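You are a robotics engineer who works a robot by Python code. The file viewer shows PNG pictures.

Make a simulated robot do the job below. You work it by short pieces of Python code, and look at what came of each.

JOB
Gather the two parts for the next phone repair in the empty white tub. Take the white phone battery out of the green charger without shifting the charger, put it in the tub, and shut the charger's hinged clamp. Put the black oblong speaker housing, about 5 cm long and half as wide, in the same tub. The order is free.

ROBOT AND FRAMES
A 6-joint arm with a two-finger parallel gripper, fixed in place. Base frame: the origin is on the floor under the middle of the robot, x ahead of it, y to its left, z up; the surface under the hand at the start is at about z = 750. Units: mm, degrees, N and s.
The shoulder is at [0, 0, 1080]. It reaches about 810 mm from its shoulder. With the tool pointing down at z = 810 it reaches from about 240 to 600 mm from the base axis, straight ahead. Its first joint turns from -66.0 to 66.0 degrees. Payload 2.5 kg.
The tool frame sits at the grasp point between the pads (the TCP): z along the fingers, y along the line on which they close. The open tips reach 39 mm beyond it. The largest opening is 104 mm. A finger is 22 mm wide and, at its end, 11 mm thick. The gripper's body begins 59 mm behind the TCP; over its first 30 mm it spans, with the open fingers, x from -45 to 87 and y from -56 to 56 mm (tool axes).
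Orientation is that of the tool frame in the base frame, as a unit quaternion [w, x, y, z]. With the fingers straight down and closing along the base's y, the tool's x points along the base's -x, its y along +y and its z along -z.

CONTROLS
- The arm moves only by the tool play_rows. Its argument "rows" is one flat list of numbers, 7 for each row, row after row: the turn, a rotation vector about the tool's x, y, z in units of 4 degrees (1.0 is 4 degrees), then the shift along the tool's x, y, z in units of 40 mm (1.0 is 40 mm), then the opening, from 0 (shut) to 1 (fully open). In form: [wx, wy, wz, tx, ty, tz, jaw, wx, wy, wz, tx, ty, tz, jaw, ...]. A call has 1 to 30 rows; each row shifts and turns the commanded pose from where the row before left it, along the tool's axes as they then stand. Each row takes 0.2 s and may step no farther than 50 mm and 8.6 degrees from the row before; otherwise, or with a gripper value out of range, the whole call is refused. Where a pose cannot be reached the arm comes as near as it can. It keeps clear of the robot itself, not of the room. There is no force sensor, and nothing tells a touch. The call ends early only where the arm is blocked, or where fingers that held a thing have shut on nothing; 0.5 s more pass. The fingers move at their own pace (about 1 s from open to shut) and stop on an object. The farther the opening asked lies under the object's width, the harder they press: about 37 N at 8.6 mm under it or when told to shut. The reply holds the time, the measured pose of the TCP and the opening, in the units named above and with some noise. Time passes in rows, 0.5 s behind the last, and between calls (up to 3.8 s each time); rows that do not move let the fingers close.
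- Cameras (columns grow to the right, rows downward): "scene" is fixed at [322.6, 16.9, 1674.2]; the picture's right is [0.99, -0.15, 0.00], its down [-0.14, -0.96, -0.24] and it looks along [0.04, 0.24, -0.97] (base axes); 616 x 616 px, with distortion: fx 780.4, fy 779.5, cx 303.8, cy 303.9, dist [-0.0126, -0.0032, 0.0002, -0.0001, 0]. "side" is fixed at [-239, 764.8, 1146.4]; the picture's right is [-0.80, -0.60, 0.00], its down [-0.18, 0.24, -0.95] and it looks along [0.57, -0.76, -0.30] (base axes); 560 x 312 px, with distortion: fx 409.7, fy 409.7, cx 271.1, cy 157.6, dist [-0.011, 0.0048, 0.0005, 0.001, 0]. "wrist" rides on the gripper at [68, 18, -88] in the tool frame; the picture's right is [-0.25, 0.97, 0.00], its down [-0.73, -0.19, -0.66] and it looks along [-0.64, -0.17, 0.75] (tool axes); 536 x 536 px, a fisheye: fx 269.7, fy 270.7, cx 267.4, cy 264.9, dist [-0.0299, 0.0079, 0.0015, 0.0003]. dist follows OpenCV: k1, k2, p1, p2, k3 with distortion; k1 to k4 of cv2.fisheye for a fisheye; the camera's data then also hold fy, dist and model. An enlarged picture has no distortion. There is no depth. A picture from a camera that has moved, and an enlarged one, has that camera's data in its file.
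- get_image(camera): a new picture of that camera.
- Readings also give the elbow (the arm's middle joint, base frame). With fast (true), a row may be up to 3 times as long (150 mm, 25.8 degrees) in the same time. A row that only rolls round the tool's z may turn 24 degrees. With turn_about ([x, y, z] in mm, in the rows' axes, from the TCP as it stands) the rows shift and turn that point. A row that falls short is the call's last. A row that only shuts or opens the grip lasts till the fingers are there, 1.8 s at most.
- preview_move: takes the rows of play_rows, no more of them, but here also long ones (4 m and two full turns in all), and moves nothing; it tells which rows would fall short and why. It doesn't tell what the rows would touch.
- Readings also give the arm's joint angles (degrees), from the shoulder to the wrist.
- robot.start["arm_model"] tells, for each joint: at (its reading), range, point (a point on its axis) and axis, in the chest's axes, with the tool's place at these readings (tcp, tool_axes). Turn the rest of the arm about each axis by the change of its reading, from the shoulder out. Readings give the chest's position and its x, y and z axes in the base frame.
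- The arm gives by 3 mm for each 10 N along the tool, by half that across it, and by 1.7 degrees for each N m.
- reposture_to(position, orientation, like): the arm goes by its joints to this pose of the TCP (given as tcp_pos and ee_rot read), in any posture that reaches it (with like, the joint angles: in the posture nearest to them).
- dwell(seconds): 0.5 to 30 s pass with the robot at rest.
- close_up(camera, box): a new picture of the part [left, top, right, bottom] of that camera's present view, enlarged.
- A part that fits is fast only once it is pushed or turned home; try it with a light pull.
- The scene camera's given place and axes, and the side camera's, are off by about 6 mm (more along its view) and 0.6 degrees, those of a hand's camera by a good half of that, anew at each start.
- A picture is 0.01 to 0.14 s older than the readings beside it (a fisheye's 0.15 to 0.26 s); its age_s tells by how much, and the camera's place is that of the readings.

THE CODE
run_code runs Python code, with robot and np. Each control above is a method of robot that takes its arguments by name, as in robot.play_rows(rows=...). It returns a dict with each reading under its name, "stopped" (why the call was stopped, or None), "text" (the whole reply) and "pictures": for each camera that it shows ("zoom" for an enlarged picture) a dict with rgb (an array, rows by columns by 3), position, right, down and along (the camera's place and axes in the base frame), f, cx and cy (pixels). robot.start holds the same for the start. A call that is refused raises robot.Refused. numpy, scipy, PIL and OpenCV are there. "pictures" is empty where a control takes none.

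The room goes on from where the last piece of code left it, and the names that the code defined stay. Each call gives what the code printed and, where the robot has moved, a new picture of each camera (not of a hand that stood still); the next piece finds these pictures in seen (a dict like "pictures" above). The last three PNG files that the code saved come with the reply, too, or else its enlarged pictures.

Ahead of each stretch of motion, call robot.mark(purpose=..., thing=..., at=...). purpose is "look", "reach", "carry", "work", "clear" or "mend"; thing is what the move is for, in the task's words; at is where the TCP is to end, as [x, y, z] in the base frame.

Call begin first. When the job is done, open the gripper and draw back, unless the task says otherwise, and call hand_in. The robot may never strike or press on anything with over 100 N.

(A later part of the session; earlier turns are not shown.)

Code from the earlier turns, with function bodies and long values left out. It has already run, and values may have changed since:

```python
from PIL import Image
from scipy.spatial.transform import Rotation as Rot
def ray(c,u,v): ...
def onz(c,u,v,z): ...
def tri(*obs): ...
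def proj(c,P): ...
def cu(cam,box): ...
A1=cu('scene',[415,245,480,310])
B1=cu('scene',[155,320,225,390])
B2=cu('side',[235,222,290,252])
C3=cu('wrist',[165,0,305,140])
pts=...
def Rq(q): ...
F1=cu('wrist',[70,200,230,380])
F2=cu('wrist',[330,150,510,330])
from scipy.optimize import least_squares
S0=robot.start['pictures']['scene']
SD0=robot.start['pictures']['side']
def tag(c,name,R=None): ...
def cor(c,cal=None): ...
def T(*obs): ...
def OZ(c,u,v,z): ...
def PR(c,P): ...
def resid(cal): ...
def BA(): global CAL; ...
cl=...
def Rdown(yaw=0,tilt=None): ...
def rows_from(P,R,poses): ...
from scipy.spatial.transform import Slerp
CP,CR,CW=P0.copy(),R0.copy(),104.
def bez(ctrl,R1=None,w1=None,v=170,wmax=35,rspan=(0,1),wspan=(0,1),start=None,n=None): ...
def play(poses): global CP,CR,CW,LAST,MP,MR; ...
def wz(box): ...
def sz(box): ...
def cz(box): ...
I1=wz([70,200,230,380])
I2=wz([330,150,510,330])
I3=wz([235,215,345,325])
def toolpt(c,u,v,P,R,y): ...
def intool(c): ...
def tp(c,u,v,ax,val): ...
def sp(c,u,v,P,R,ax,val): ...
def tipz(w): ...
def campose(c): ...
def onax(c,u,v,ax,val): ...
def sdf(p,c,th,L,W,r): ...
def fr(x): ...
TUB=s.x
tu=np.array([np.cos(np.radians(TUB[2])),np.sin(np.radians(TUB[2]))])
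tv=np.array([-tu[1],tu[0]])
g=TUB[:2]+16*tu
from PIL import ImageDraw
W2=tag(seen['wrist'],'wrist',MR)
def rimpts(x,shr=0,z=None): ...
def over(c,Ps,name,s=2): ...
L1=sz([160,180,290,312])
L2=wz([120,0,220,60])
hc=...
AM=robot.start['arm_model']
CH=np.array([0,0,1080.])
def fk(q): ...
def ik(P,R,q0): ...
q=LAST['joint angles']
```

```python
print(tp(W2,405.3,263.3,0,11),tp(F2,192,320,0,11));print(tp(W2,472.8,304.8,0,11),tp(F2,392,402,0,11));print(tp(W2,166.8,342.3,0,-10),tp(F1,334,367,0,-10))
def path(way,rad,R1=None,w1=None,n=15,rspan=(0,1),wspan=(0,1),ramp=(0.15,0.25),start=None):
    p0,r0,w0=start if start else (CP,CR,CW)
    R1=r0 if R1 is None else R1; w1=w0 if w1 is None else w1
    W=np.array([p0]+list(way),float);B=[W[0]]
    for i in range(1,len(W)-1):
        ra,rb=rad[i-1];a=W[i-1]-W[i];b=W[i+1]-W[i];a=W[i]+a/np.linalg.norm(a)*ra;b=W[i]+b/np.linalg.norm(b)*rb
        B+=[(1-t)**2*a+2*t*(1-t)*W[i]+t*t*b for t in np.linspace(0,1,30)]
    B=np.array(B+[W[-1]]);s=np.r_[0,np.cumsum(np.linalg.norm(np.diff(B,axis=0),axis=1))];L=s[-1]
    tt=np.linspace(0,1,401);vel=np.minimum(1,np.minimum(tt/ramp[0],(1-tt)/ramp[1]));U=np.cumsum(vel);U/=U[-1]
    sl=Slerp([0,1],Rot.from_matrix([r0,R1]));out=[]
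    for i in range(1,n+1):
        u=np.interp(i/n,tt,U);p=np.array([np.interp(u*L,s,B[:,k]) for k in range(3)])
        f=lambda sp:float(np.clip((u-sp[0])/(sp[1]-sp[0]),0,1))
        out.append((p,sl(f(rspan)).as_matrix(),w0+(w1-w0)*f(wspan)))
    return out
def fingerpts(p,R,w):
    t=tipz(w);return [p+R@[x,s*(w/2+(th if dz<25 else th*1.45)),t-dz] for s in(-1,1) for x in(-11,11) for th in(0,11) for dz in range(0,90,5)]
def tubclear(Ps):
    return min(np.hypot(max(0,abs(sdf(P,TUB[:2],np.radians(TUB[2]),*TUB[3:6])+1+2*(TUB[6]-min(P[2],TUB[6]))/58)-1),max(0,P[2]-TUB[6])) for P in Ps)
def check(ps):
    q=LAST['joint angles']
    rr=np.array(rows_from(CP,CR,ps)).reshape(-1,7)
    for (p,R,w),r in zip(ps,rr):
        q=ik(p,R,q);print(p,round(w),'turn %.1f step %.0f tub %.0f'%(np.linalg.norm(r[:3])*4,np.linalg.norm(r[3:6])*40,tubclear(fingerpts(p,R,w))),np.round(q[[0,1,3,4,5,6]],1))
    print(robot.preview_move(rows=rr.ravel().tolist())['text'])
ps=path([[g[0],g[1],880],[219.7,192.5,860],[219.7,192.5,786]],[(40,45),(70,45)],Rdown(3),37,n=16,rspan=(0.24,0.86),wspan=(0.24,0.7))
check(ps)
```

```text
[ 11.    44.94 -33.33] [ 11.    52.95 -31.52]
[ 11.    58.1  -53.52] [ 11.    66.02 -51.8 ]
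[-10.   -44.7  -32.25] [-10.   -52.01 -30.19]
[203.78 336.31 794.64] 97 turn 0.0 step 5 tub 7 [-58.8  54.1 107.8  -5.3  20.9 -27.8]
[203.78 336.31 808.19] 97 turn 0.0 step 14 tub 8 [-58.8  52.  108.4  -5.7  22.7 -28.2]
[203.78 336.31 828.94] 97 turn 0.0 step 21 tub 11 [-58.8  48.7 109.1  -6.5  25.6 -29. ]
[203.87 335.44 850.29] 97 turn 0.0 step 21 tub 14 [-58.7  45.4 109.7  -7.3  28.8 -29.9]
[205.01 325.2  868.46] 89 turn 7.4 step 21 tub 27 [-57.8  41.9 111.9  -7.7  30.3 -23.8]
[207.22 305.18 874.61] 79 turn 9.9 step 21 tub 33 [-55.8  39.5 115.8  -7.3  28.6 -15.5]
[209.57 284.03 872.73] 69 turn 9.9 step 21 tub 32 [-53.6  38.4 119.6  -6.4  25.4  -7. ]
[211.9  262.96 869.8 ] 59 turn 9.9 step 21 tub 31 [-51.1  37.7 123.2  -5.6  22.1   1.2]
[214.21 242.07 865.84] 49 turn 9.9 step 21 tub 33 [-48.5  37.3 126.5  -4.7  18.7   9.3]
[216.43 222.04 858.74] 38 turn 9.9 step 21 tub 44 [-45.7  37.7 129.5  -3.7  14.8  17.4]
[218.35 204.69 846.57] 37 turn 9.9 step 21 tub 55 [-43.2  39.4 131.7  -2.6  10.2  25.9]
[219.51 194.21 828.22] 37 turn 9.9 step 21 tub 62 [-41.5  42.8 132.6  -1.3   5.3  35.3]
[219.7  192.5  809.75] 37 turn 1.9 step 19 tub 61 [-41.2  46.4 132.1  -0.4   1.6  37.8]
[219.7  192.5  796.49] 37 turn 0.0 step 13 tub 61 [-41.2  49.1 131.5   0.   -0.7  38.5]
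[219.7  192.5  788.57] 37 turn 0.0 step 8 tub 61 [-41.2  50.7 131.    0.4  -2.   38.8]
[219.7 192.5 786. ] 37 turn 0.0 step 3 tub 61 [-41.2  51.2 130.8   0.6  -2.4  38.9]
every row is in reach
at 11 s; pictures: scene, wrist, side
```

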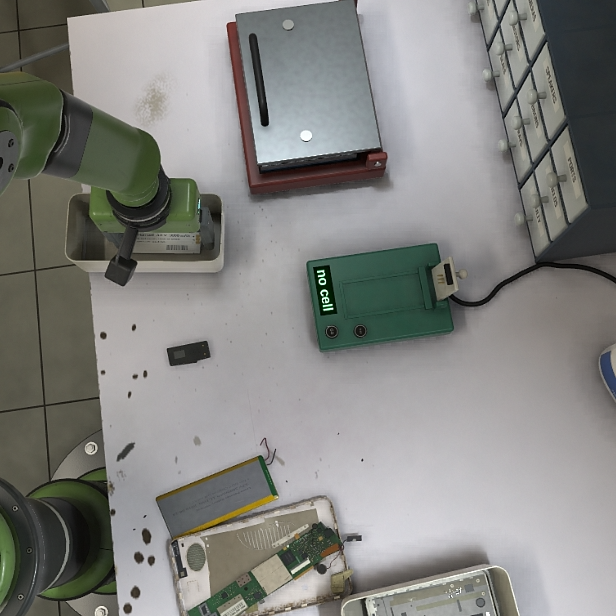

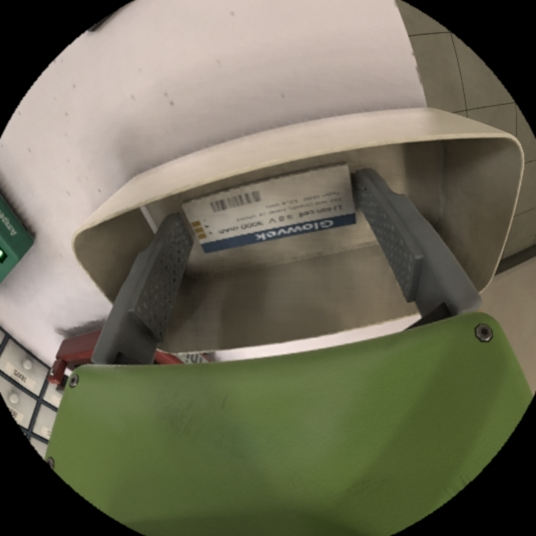

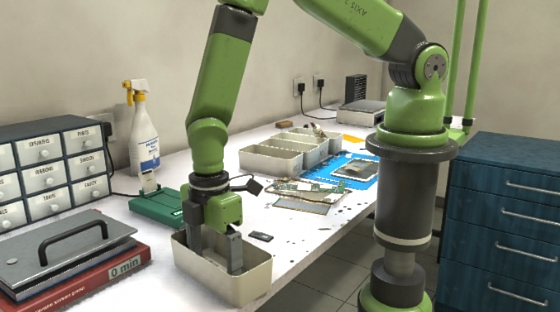

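```python
def tipz(w): return 39-0.125*(104-w)
ps=path([[g[0],g[1],880],[219.7,192.5,860],[219.7,192.5,792]],[(40,45),(70,45)],Rdown(3),37,n=19,rspan=(0.23,0.87),wspan=(0.24,0.7))
rr=np.array(rows_from(CP,CR,ps)).reshape(-1,7);print(np.abs(rr[:,2]).max()*4)
robot.mark(purpose='reach',thing='black speaker housing',at=[219.7,192.5,781])
play(ps)
P4,R4=MP.copy(),MR.copy()
N1=sz([230,200,295,250]);N2=wz([195,130,355,290]);N3=cz([55,175,245,385])
print(campose(N2)[0])
```

```text
8.044829474615975
time_s: 15.6
tcp_pos: [217.8, 192.6, 791.2]
ee_rot: [0.0, -0.027, 1.0, 0.0]
width: 36.9
joint angles: [-41.5, 50.2, 0.0, 131.1, 2.2, -1.3, 36.8]
elbow: [206.3, 180.1, 1266.9]
joints allow a turn about the tool's z of: [180.0, -260.0]
chest position: [1.4, -0.8, 1080.7]
chest axes: [[1.0, 0.0, 0.0], [0.0, 1.0, 0.0], [0.0, 0.0, 1.0]]
stopped None dP [-1.9  0.1 -0.8] dR [0.   0.   0.09]
[216.86 193.01 792.31]
at 16 s; pictures: scene, wrist, side, 063_zoom.png, 064_zoom.png, 065_zoom.png
```

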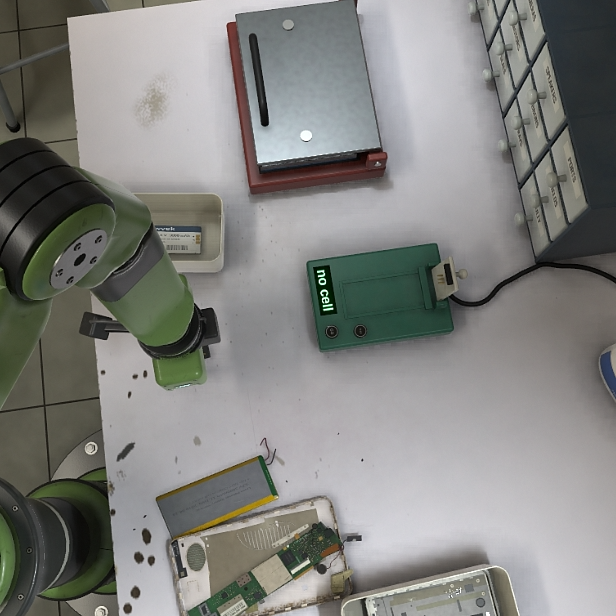

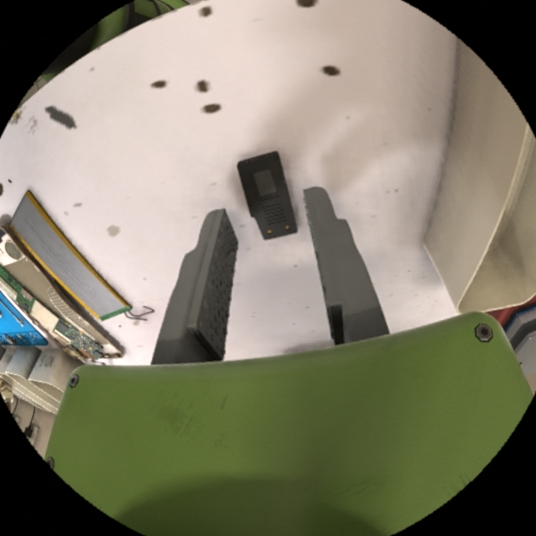

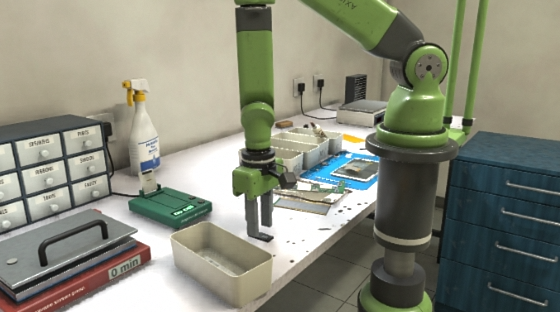

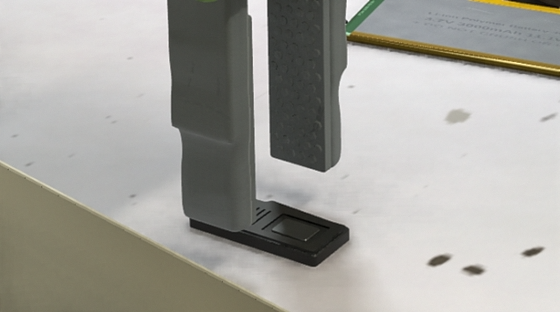

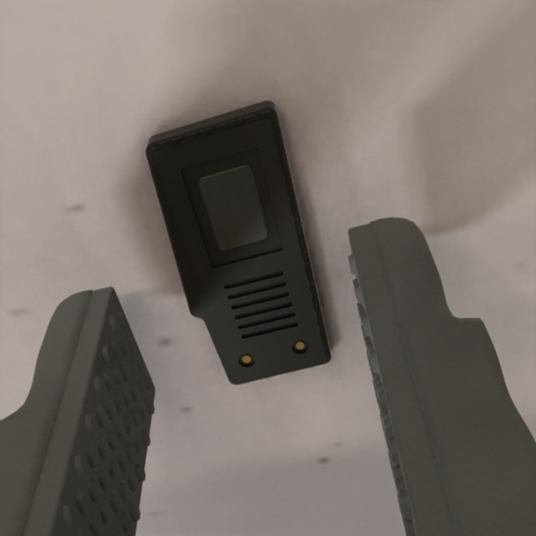

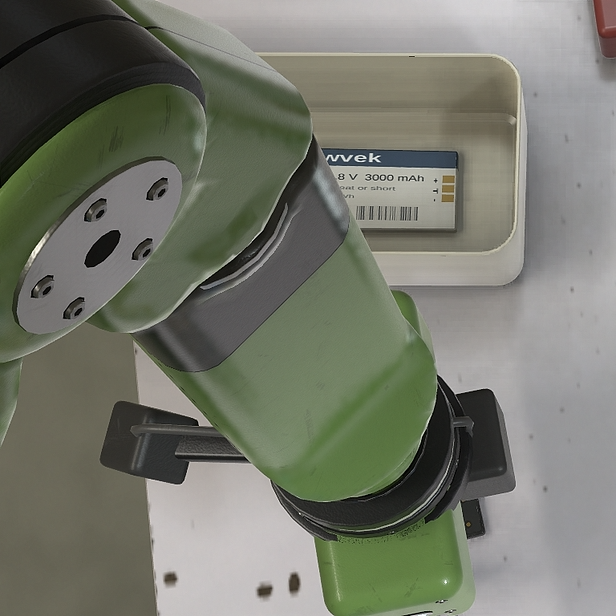

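```python
print('pad corners in tool',tp(N2,113,288,0,10.7),tp(N2,155,392,0,-10.5),tp(N2,348,229,0,10.7))
print('ref at 97', tp(I1,400,63,0,10.7),tp(I1,440,133,0,-10.5),tp(I2,56,172,0,10.7))
print('tri pad',T((N2,113,288),(N1,323,172)),T((N2,155,392),(N1,271,156)),T((N2,348,229),(N1,256,221)))
print('tri housing',T((N2,232,208),(N1,297,229)),T((N2,300,347),(B2,168.5,124.5)),T((N2,246,359),(B2,199.5,103)))
W4=tag(seen['wrist'],'wrist',MR)
print('spots',T((W4,212,108),(N1,439,260)),T((W4,203,87),(N1,533,252)),T((W4,330.5,70.5),(C3,136,325),(S0,133.5,327)))
print('housing bottom',onax(B2,338,214,0,190.5),onax(B2,338,192,0,190.5),onax(B2,134,149,1,205.2),onax(B2,133,131,1,205.2),onax(B2,240,183,1,204),onax(B2,240,163,1,204))
for u,v in((459,151),(455,229)):
    p=OZ(N3,u,v,757);print('batt end',(p[:2]-TUB[:2])@tu,(p[:2]-TUB[:2])@tv)
print([tp(N2,u,v,2,37.3) for u,v in((276,109),(331,355),(146,152),(191,313),(232,383))])
```

```text
pad corners in tool [ 10.7  -18.32  26.11] [-10.5  -18.45  25.87] [10.7  19.97 26.69]
ref at 97 [ 10.7  -48.7   37.47] [-10.5  -48.67  37.79] [10.7  49.58 36.87]
tri pad (array([208.86, 173.02, 765.64]), [0.36600445306088175, 0.36600445306092483]) (array([230.03, 173.84, 765.55]), [0.11609861466089402, 0.11609861466093561]) (array([206.12, 211.65, 765.82]), [0.14677280908951448, 0.14677280908944132])
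tri housing (array([203.56, 193.91, 756.  ]), [0.3592680068200338, 0.3592680068200082]) (array([232.8 , 200.64, 755.75]), [0.41495630313732734, 0.4149563031372637]) (array([233.38, 190.21, 755.81]), [0.4259413090043433, 0.42594130900438093])
spots (array([160.54, 177.78, 752.02]), [0.11770493739210347, 0.117704937392213]) (array([141.42, 171.48, 756.76]), [9.583303684248927, 9.58330368424888]) (array([153.31, 234.87, 751.3 ]), [0.5885466922265785, 0.41252504193964334, 0.3766613266494846])
housing bottom [190.5  202.16 750.98] [190.5  202.1  755.65] [238.39 205.2  750.86] [238.53 205.2  754.76] [212.81 204.   751.16] [212.73 204.   755.51]
batt end 59.85662716612555 18.58401901553412
batt end 59.36861718626066 -15.783829978631937
[array([27.4, 12.9, 37.3]), array([-18.49,  12.74,  37.3 ]), array([26.34, -8.31, 37.3 ]), array([ -3.11, -10.07,  37.3 ]), array([-19.97,  -7.  ,  37.3 ])]
at 16 s; pictures: none, as the robot has not moved
```

```python
def tipz(w): return 39-0.19*(104-w)
robot.mark(purpose='reach',thing='black speaker housing',at=[219.9,193.1,775.7])
R=CR;x,y=219.9,193.1
play([([x,y,788],R,37),([x,y,782.5],R,37),([x,y,779.2],R,37),([x,y,777.8],R,29),([x,y,776.3],R,21),([x,y,775.7],R,15),([x,y,775.7],R,15)])
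N1b=sz([230,200,295,250]);N2b=wz([195,130,355,290])
print(campose(N2b)[0])
```

```text
time_s: 17.3
tcp_pos: [219.2, 194.3, 776.4]
ee_rot: [-0.001, -0.026, 1.0, -0.002]
width: 14.6
joint angles: [-41.5, 53.1, 0.0, 129.9, 0.7, -3.3, 39.4]
elbow: [212.1, 187.5, 1254.6]
joints allow a turn about the tool's z of: [140.0, -220.0]
chest position: [1.4, -0.8, 1080.7]
chest axes: [[1.0, 0.0, 0.0], [0.0, 1.0, 0.0], [0.0, 0.0, 1.0]]
stopped None dP [-0.7  1.2  0.7] dR [-0.23  0.11 -0.02]
[218.56 194.25 776.92]
at 17 s; pictures: scene, wrist, side, 068_zoom.png, 069_zoom.png
```

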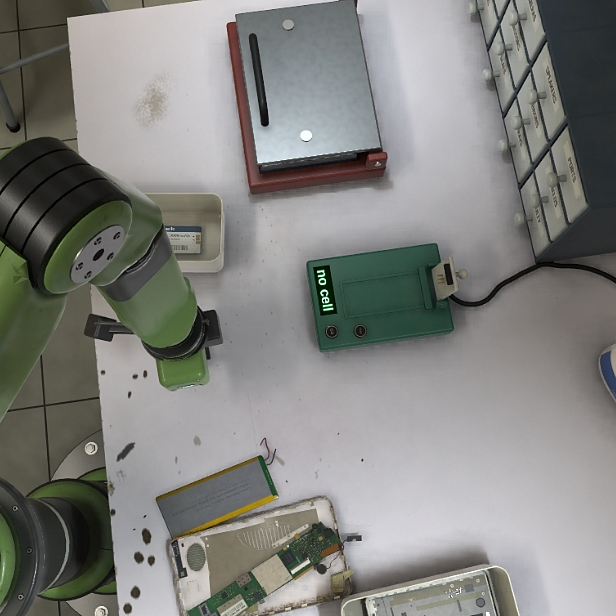

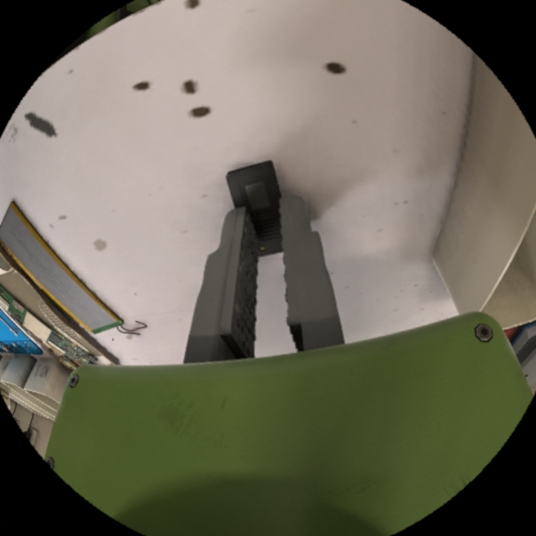

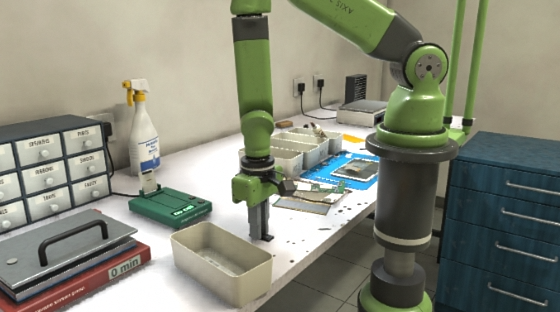

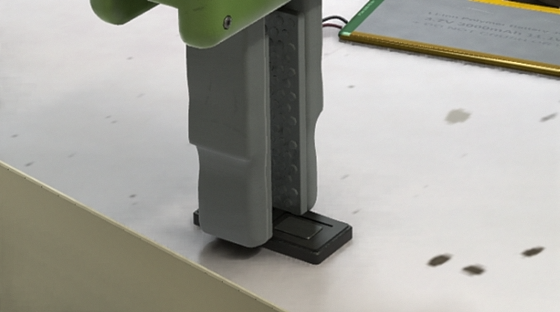

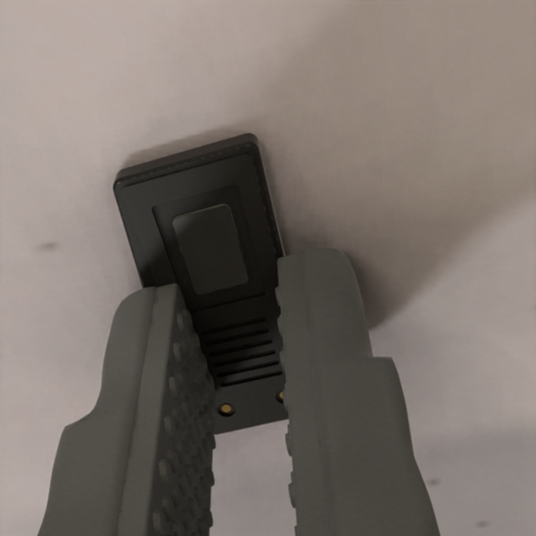

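```python
print('pad corners in tool',tp(N2b,178,283,0,10.7),tp(N2b,276,257,0,10.7),tp(N2b,216,390,0,-10.5))
print('tri pad',T((N2b,178,283),(N1b,301,215)),T((N2b,276,257),(N1b,273,238)))
print('tri housing',T((N2b,210,249),(N1b,300,227)))
for c,l in((N2,[(300,347),(246,359),(232,208)]),(N2b,[(284,397),(226,409),(210,249)])):
    print([OZ(c,u,v,755.8) for u,v in l])
print('side only',onax(N1,323,172,0,208.9),onax(N1b,301,215,0,208.6))
O1=sz([243,225,279,247]);O2=wz([225,150,315,260])
```

```text
pad corners in tool [10.7  -7.09 22.49] [10.7   8.54 23.25] [-10.5   -7.07  22.5 ]
tri pad (array([208.44, 185.98, 756.08]), [0.0002620903590505803, 0.00026209035909680663]) (array([207.78, 201.45, 754.96]), [0.035797543883888436, 0.03579754388391299])
tri housing (array([204.12, 192.09, 755.84]), [0.052532060935533614, 0.0525320609355176])
[array([232.3 , 200.53, 755.8 ]), array([232.9, 190.1, 755.8]), array([203.29, 193.75, 755.8 ])]
[array([233.5 , 198.22, 755.8 ]), array([234.  , 187.85, 755.8 ]), array([204.09, 192.07, 755.8 ])]
side only [208.9  173.54 765.98] [208.6  185.77 755.94]
at 17 s; pictures: 071_zoom.png, 072_zoom.png
```

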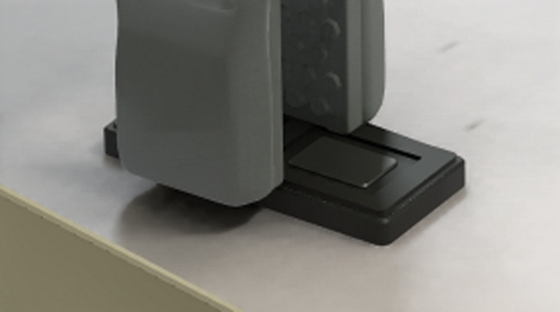

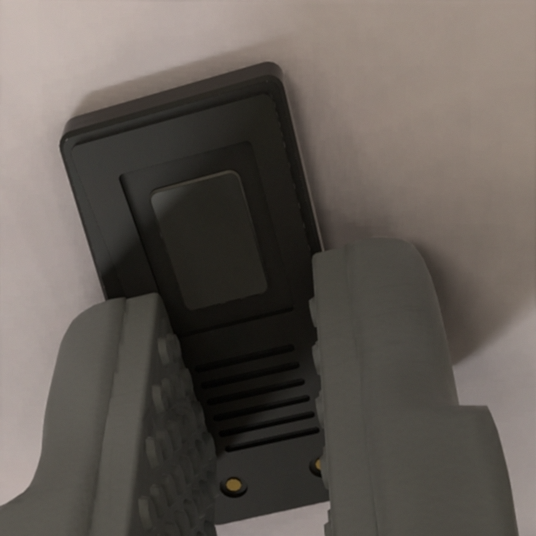

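```python
W5=tag(robot.get_image(camera='wrist')['pictures']['wrist'],'wrist',MR)
def blob(c,u,v,r=14):
    g_=c['rgb'].astype(float).mean(2);u,v=int(u),int(v);p=g_[v-r:v+r+1,u-r:u+r+1];bg=np.percentile(p,70);w=np.clip(bg-p-0.3*(bg-p.min()),0,None)
    yy,xx=np.mgrid[v-r:v+r+1,u-r:u+r+1];return (w*xx).sum()/w.sum(),(w*yy).sum()/w.sum()
sa=[blob(W4,*a) for a in [(212,108,11),(203,87,10),(159,84,11),(330,70,13),(113,231,10),(60,117,20)]]
SP=[OZ(W4,u,v,751.2) for u,v in sa]
def handpos(c,guess=None):
    uv=[blob(c,*PR(c,P),r) for P,r in zip(SP,(12,11,12,14,11,21))]
    def f(x):
        o=[]
        for (u,v),P in zip(uv,SP):
            p,d=ray(cor(c),u,v);d=Rot.from_rotvec(np.radians(x[3:])).apply(d);p=p+x[:3];o+=list((p+d*(751.2-p[2])/d[2]-P)[:2]/0.15)
        return o+list(x[3:]/0.15)
    s=least_squares(f,np.zeros(6));P,R=campose(c)
    return c['position']+s.x[:3]+Rot.from_rotvec(np.radians(s.x[3:])).apply(P-c['position']),s.x[3:],s.cost
print(handpos(W4),handpos(W5))
print(fk([-41.5,50.2,0,131.1,2.2,-1.3,36.8])[0],fk(LAST['joint angles'])[0])
```

```text
(array([216.85, 193.01, 792.31]), array([-0., -0.,  0.]), np.float64(2.1523875441626547e-05)) (array([218.04, 194.31, 776.31]), array([ 0.03, -0.03,  0.07]), np.float64(0.5504394747134961))
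[218.54 193.09 791.11] [219.46 194.1  776.64]
at 17 s; pictures: none, as the robot has not moved
```

```python
robot.mark(purpose='mend',thing='black speaker housing',at=[219.9,191,775.6])
R=CR;x=219.9
play([([x,193.1,780.5],R,15),([x,192.2,782.5],R,24),([x,191,783],R,32),([x,191,782.5],R,32),([x,191,781],R,32),([x,191,778],R,32),([x,191,775.6],R,32)])
O1b=sz([243,225,279,247]);N2c=wz([195,130,355,290]);N1c=sz([230,200,295,250])
print(campose(N2c)[0])
```

```text
time_s: 19.1
tcp_pos: [219.5, 191.9, 776.0]
ee_rot: [-0.001, -0.026, 1.0, -0.001]
width: 31.6
joint angles: [-41.1, 53.2, 0.0, 130.2, 0.7, -3.9, 39.3]
elbow: [209.3, 184.7, 1255.4]
joints allow a turn about the tool's z of: [140.0, -220.0]
chest position: [1.4, -0.8, 1080.7]
chest axes: [[1.0, 0.0, 0.0], [0.0, 1.0, 0.0], [0.0, 0.0, 1.0]]
stopped None dP [-0.4  0.9  0.4] dR [-0.12  0.11 -0.02]
[218.3  190.29 776.56]
at 19 s; pictures: scene, wrist, side, 075_zoom.png, 076_zoom.png, 077_zoom.png
```

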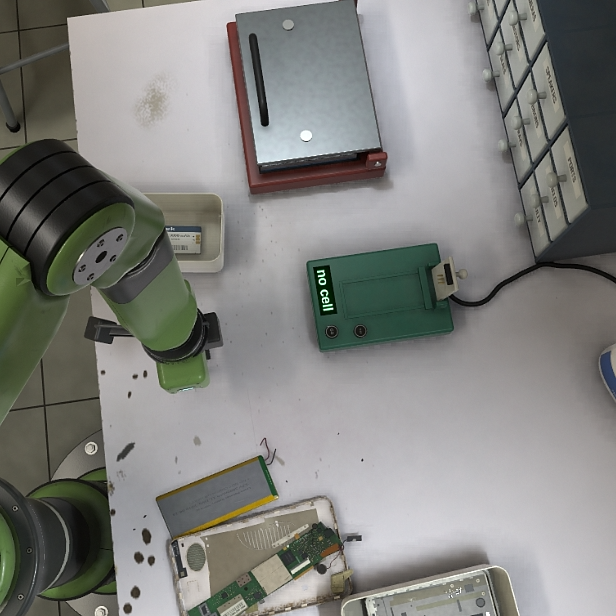

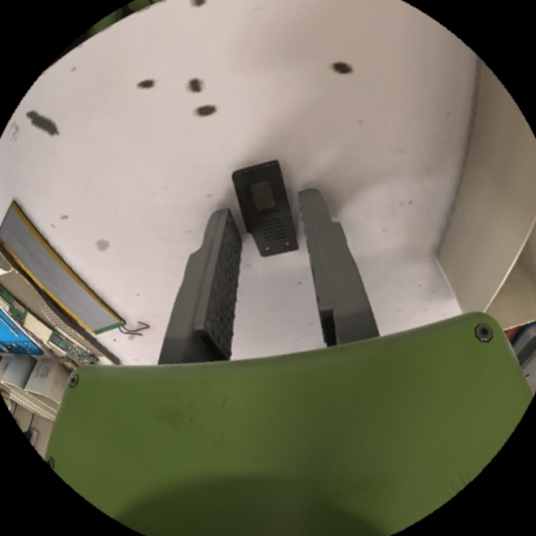

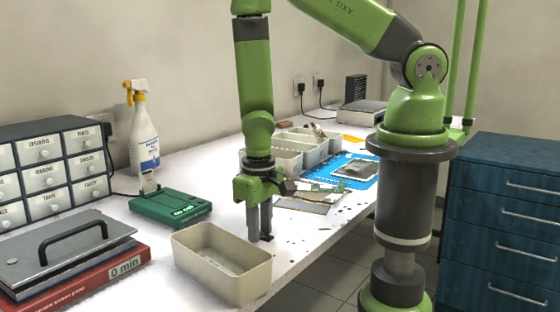

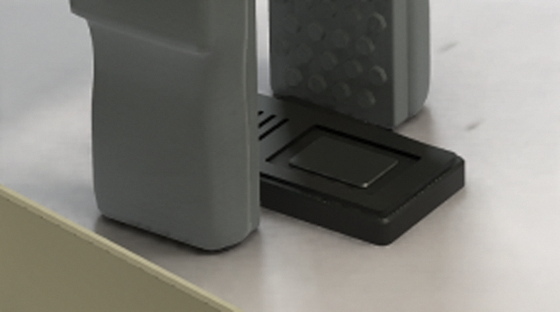

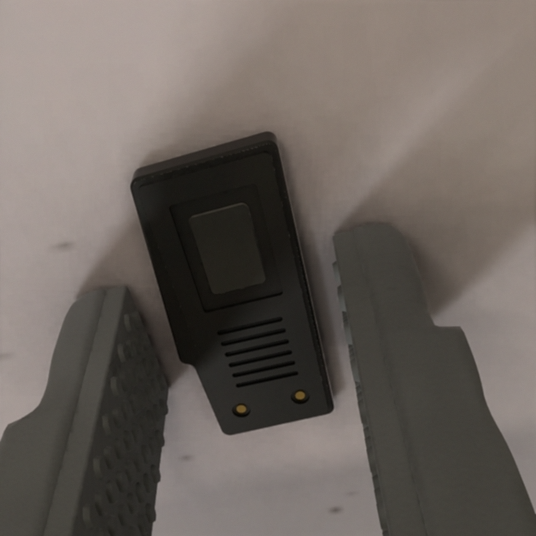

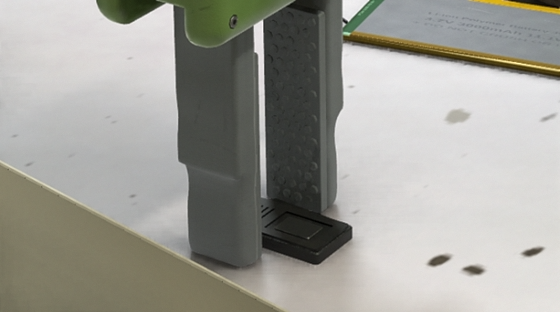

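```python
robot.mark(purpose='reach',thing='black speaker housing',at=[219.9,191,774.6])
play([([x,191,774.6],R,27),([x,191,774.6],R,21),([x,191,774.6],R,16),([x,191,774.6],R,16)])
O1c=sz([243,225,279,247]);N2d=wz([195,130,355,290])
```

```text
time_s: 20.5
tcp_pos: [219.6, 192.0, 775.6]
ee_rot: [0.0, -0.026, 1.0, -0.001]
width: 23.8
joint angles: [-41.1, 53.4, 0.0, 130.1, 1.2, -4.1, 38.9]
elbow: [211.9, 185.6, 1256.9]
joints allow a turn about the tool's z of: [140.0, -220.0]
chest position: [1.4, -0.8, 1080.7]
chest axes: [[1.0, 0.0, 0.0], [0.0, 1.0, 0.0], [0.0, 0.0, 1.0]]
stopped None dP [-0.3  1.   1. ] dR [-0.11 -0.   -0.02]
at 21 s; pictures: scene, wrist, side, 080_zoom.png, 081_zoom.png
```

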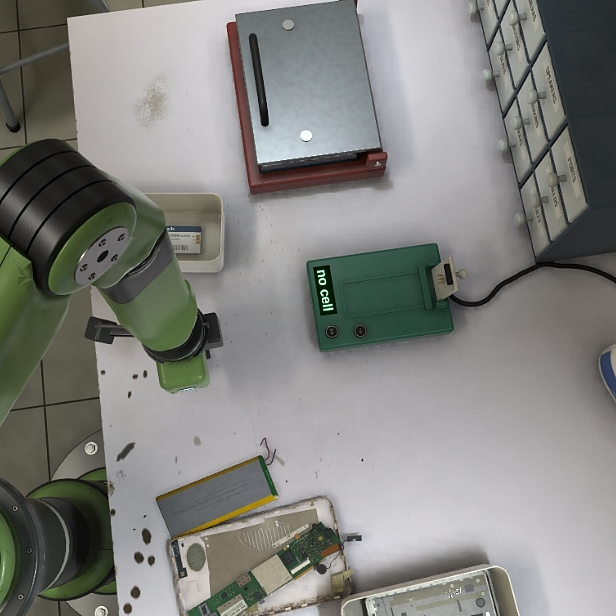

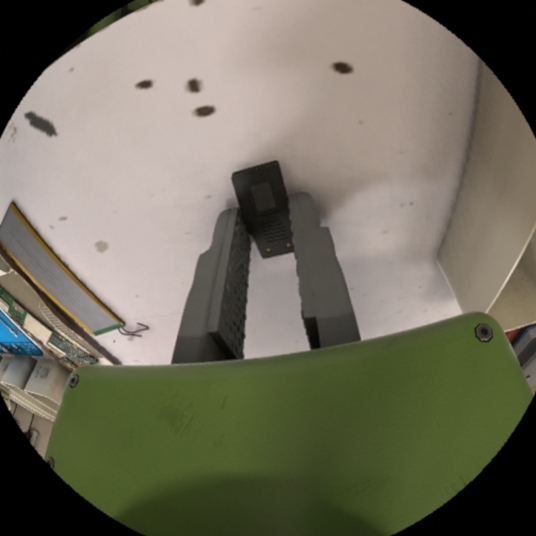

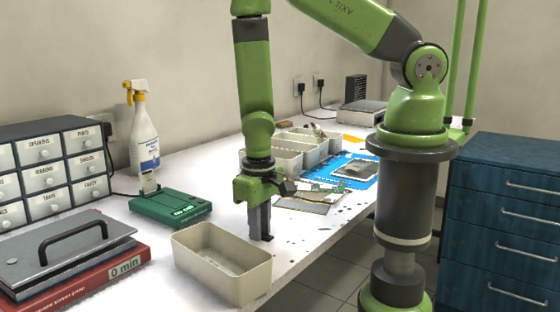

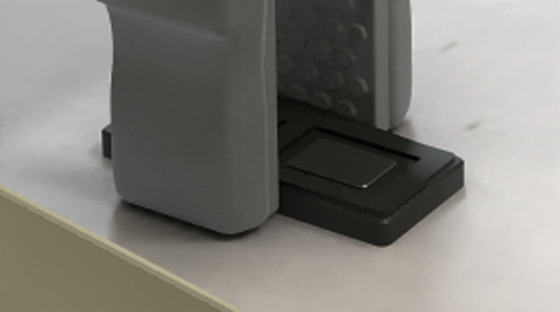

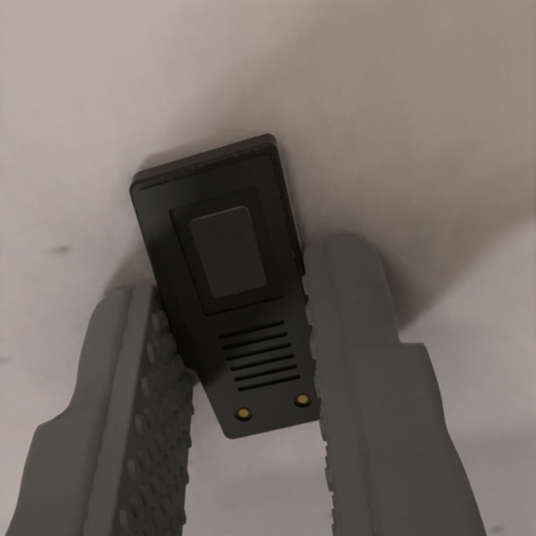

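```python
print([tp(N2d,u,v,2,20.3) for u,v in((275,144),(130,188),(229,438),(320,419))])
RT=Rdown(TUB[2],np.r_[tv*8.5,0]);OFF=np.array([1.0,-0.8,0])
tipT=np.r_[TUB[:2]-51.5*tu-3*tv,753+3.3]
PT=tipT-RT[:,2]*23.8+OFF
PH=PT-RT[:,2]*72
print(PT,PH,ik(PT,RT,[-60,55,0,110,15,18,45]))
ps=path([[219.9,191,850],PH-RT[:,2]*28,PH],[(42,50),(60,26)],RT,16,n=13,rspan=(0.36,0.93))
check(ps+bez([PT],start=ps[-1],n=4))
```

```text
[array([28.3 , 12.46, 20.3 ]), array([27.59, -8.53, 20.3 ]), array([-19.65,  -7.25,  20.3 ]), array([-19.54,   9.18,  20.3 ])]
[141.08 342.27 779.84] [151.6  340.65 851.05] [-63.08  55.94   0.   110.48  21.62  20.91  40.6 ]
[219.9  191.   780.68] 16 turn 0.0 step 6 tub 73 [-41.   52.3 130.7   0.8  -3.4  38.9]
[219.9 191.  798.5] 16 turn 0.0 step 18 tub 73 [-41.   48.7 131.7  -0.1  -0.5  38.3]
[219.33 192.32 821.35] 16 turn 0.0 step 23 tub 73 [-41.3  44.1 132.7  -0.9   3.7  37.3]
[215.13 202.07 841.39] 16 turn 0.0 step 23 tub 68 [-43.2  40.2 132.5  -2.1   8.4  38.1]
[207.57 219.63 853.76] 16 turn 0.7 step 23 tub 56 [-46.4  38.2 131.   -1.5  12.8  39.1]
[198.78 240.01 859.45] 16 turn 2.4 step 23 tub 43 [-49.4  37.9 128.2   1.4  17.4  39. ]
[189.84 260.77 863.46] 16 turn 2.4 step 23 tub 35 [-52.2  38.2 125.2   3.3  21.5  39.9]
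[180.89 281.53 867.46] 16 turn 2.4 step 23 tub 36 [-54.7  38.6 122.    4.6  25.5  41.4]
[171.82 302.35 870.75] 16 turn 2.4 step 23 tub 39 [-57.1  39.3 118.7   5.6  29.3  43.1]
[162.38 322.93 870.5 ] 16 turn 2.4 step 23 tub 39 [-59.3  40.7 115.2   6.9  32.3  44.9]
[155.03 336.93 863.63] 16 turn 1.6 step 17 tub 35 [-60.8  42.6 112.9   8.4  33.1  46. ]
[152.12 340.52 854.42] 16 turn 0.0 step 10 tub 29 [-61.5  44.2 112.3   9.5  31.8  46.2]
[151.6  340.65 851.05] 16 turn 0.0 step 3 tub 26 [-61.6  44.7 112.3   9.9  31.2  46.1]
[149.74 340.94 838.45] 16 turn 0.0 step 13 tub 19 [-61.8  46.6 112.2  11.7  29.2  45.5]
[146.32 341.46 815.33] 16 turn 0.0 step 23 tub 15 [-62.3  50.2 111.8  15.3  25.6  44.1]
[142.91 341.99 792.21] 16 turn 0.0 step 23 tub 13 [-62.8  53.9 111.   19.3  22.5  42. ]
[141.08 342.27 779.84] 16 turn 0.0 step 13 tub 12 [-63.1  55.9 110.5  21.6  20.9  40.6]
every row is in reach
at 21 s; pictures: scene, wrist, side
```

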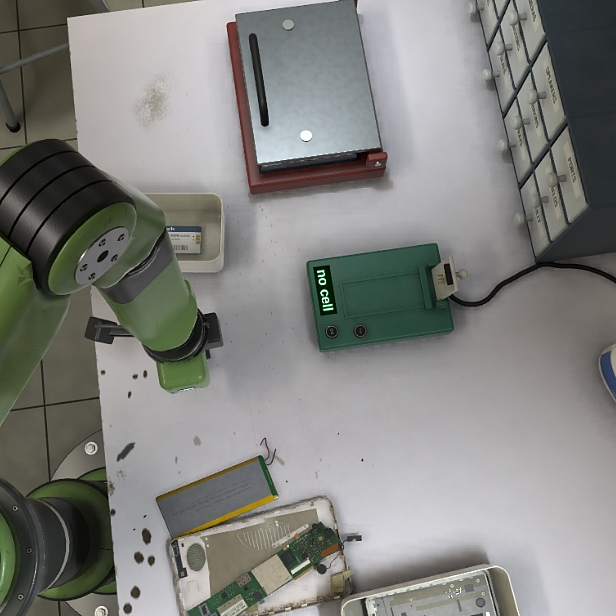

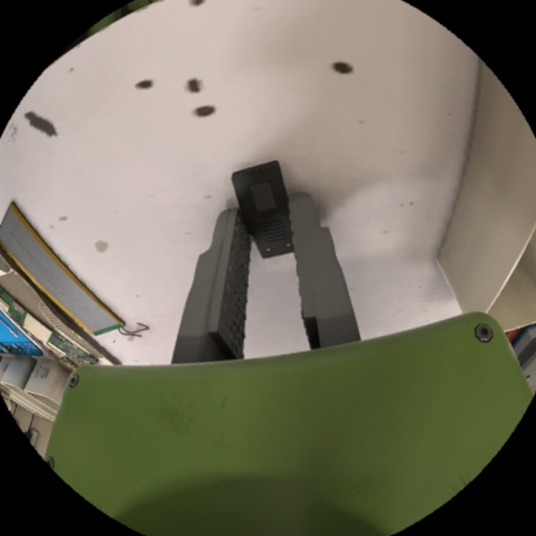

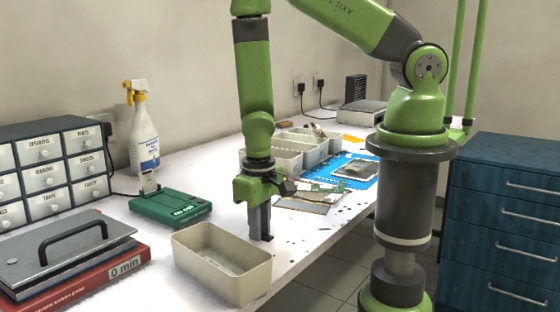

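```python
robot.mark(purpose='carry',thing='black speaker housing',at=PT.tolist())
play(ps)
Q1=wz([150,70,400,330]);print(campose(Q1)[0])
foot=[PT-OFF+RT@[a,b,23.8] for a in np.linspace(-20,28.5,10) for b in(-11,11)]
over(Q1,rimpts(TUB)+rimpts(TUB,4,753)+foot,'o1.png')
```

```text
time_s: 23.5
tcp_pos: [151.4, 341.5, 850.6]
ee_rot: [-0.075, 0.076, 0.994, 0.005]
width: 23.8
joint angles: [-61.6, 44.8, 0.0, 112.1, 9.9, 31.5, 46.0]
elbow: [119.9, 220.6, 1291.0]
joints allow a turn about the tool's z of: [120.0, -220.0]
chest position: [1.4, -0.8, 1080.7]
chest axes: [[1.0, 0.0, 0.0], [0.0, 1.0, 0.0], [0.0, 0.0, 1.0]]
stopped None dP [-0.2   0.85 -0.45] dR [-0.06  0.13  0.  ]
[151.1  341.02 852.67]
at 24 s; pictures: scene, wrist, side, o1.png
```

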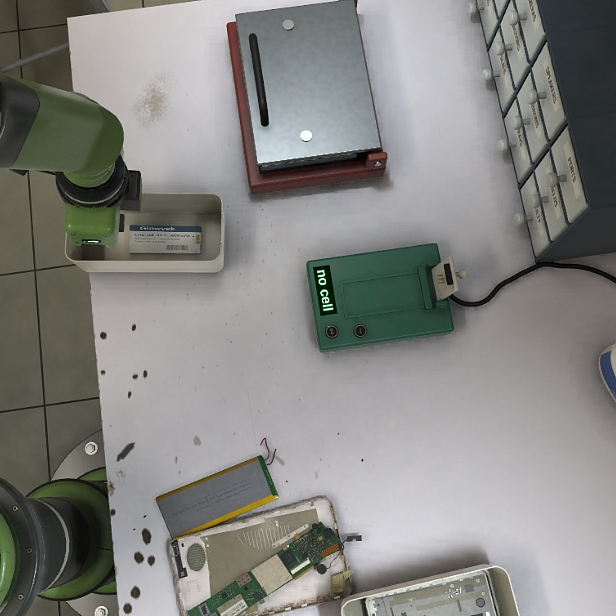

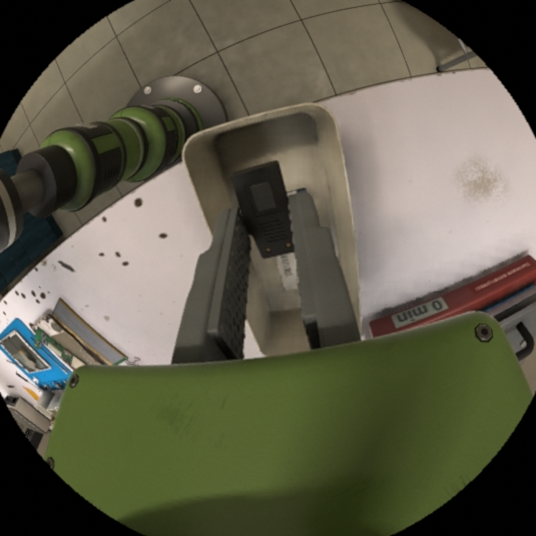

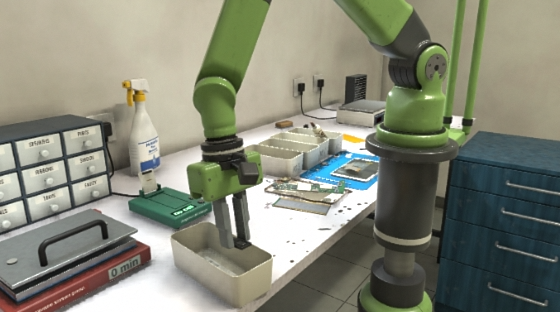

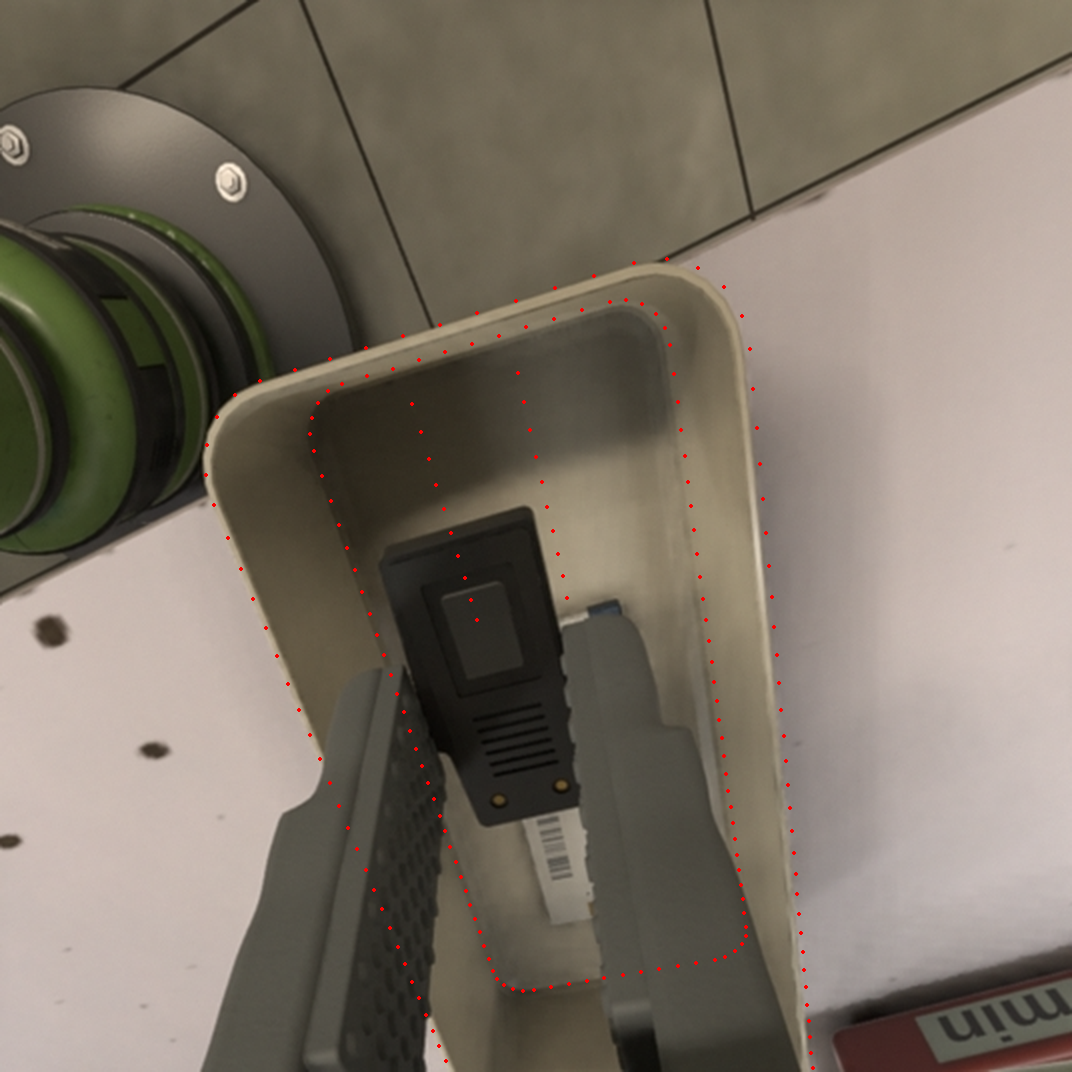

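```python
PT2=PT+[-0.5,0,0]
robot.mark(purpose='carry',thing='black speaker housing',at=PT2.tolist())
play(bez([PT2],v=80))
robot.mark(purpose='clear',thing='black speaker housing',at=PH.tolist())
play([(PT2+[0,0,.3],RT,27),(PT2+[0,0,1],RT,32)])
Q2=wz([185,110,365,300])
```

```text
time_s: 25.1
tcp_pos: [141.9, 343.3, 780.1]
ee_rot: [-0.074, 0.076, 0.994, 0.005]
width: 23.8
joint angles: [-63.2, 56.1, 0.0, 110.2, 21.5, 21.1, 40.8]
elbow: [130.6, 257.6, 1244.2]
joints allow a turn about the tool's z of: [130.0, -210.0]
chest position: [1.4, -0.8, 1080.7]
chest axes: [[1.0, 0.0, 0.0], [0.0, 1.0, 0.0], [0.0, 0.0, 1.0]]
stopped None dP [1.32 1.03 0.26] dR [-0.07  0.02  0.  ]
time_s: 26.1
tcp_pos: [141.1, 342.6, 780.0]
ee_rot: [-0.075, 0.076, 0.994, 0.005]
width: 32.4
joint angles: [-63.1, 55.8, 0.0, 110.5, 21.6, 21.0, 40.6]
elbow: [129.5, 259.4, 1239.4]
joints allow a turn about the tool's z of: [130.0, -210.0]
chest position: [1.4, -0.8, 1080.7]
chest axes: [[1.0, 0.0, 0.0], [0.0, 1.0, 0.0], [0.0, 0.0, 1.0]]
stopped None dP [ 0.52  0.33 -0.84] dR [-0.06  0.13  0.  ]
at 26 s; pictures: scene, wrist, side, 090_zoom.png
```

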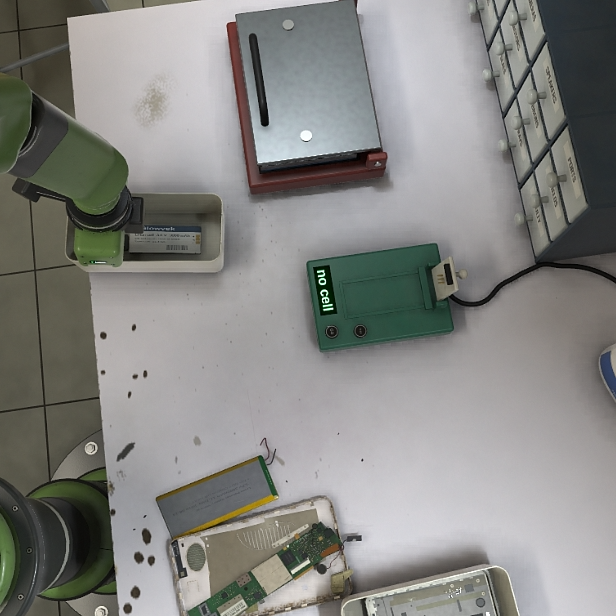

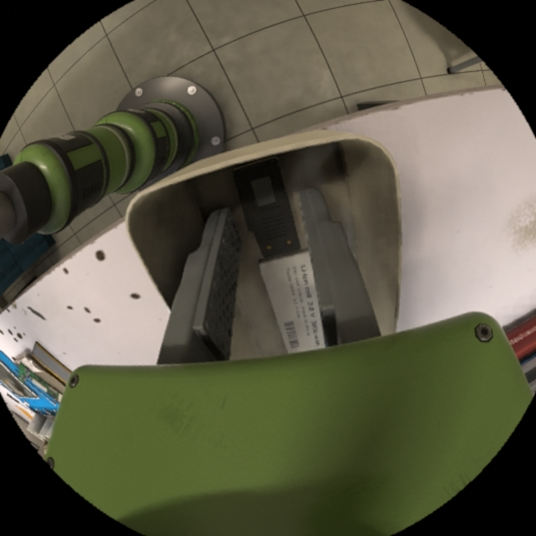

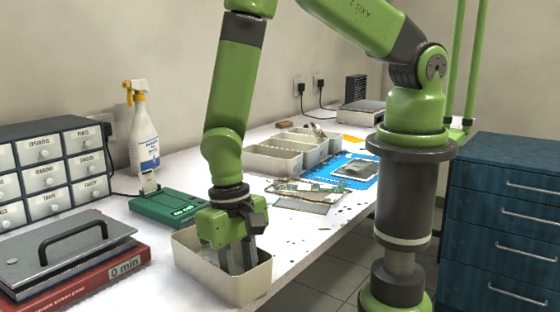

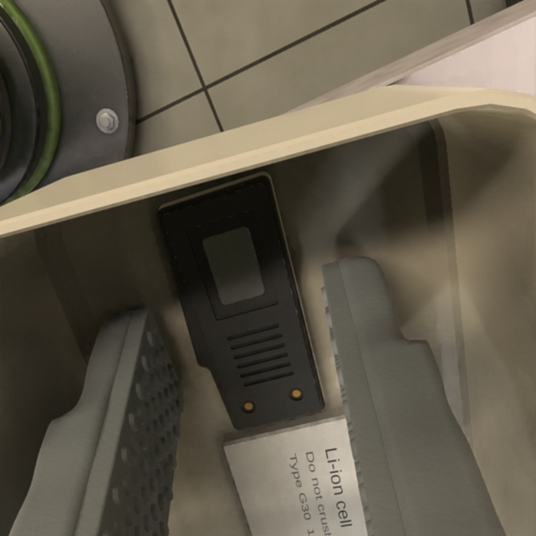

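```python
cl['top+y'].append((I3,424,428));cl['top-y'].append((I3,155,467));cl['bot+y'].append((I3,369,158));cl['bot-y'].append((I3,137,204))
cl['knob'].append((I3,300,453));cl['post+'].append((I3,406,190));cl['post-'].append((I3,111,250))
for k,o in cl.items():
    p,e=T(*o);print(k,p,np.array(e))
print('plate top edge', OZ(A1,355,255,836.3),OZ(A1,380,250,835.3))
print('knob extents',OZ(A1,497,272,825),OZ(A1,455,224,826),OZ(A1,462,324,826),OZ(A1,412,277,826))
print('posts',OZ(A1,128,180,798),OZ(A1,233,165,798),OZ(A1,200,552,798),OZ(A1,310,538,798))
cb=OZ(S0,537,262,751);print('cabinet',cb,onax(S0,587,208,0,cb[0]),onax(S0,587,208,1,cb[1]))
print('knobs',T((S0,519,219),(SD0,96,193)),T((S0,557,178),(SD0,87,141)))
U1=cz([410,235,500,325]);U2=sz([133,168,163,198])
```

```text
top+y [526.43 243.61 835.89] [0.16 0.35 0.92 0.71]
top-y [526.87 204.55 834.91] [0.27 0.64 0.42 1.  ]
bot+y [513.66 243.04 789.51] [0.44 0.51 0.46]
bot-y [513.56 205.   789.06] [0.22 0.31 0.38 0.24]
knob [540.42 224.   824.72] [0.05 0.45 0.44]
pin+ [513.35 228.41 816.35] [0.14 0.27 0.4 ]
pin- [513.31 219.98 816.33] [0.12 0.17 0.28]
post+ [516.22 248.65 797.25] [0.18 0.68 0.97 1.23]
post- [515.63 200.06 797.91] [0.85 0.33 0.24 0.79]
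pad+ [519.89 236.36 834.37] [0.51 0.84 1.17]
bar [499.49 249.83 782.82] [0.25 0.25]
bar2 [507.39 249.54 782.88] [0.57 0.57]
plate top edge [526.27 225.12 836.3 ] [529.54 225.54 835.3 ]
knob extents [545.33 223.39 825.  ] [541.28 229.71 826.  ] [539.7  217.46 826.  ] [534.94 224.03 826.  ]
posts [509.63 248.25 798.  ] [522.81 248.24 798.  ] [509.6  200.57 798.  ] [523.19 200.32 798.  ]
cabinet [652.39 243.64 751.  ] [652.39 248.45 927.51] [645.61 243.64 942.92]
knobs (array([632.93, 293.28, 777.9 ]), [0.11183281424418783, 0.11183281424430382]) (array([639.01, 293.17, 904.46]), [0.14728974823257726, 0.1472897482325995])
at 26 s; pictures: 092_zoom.png, 093_zoom.png
```

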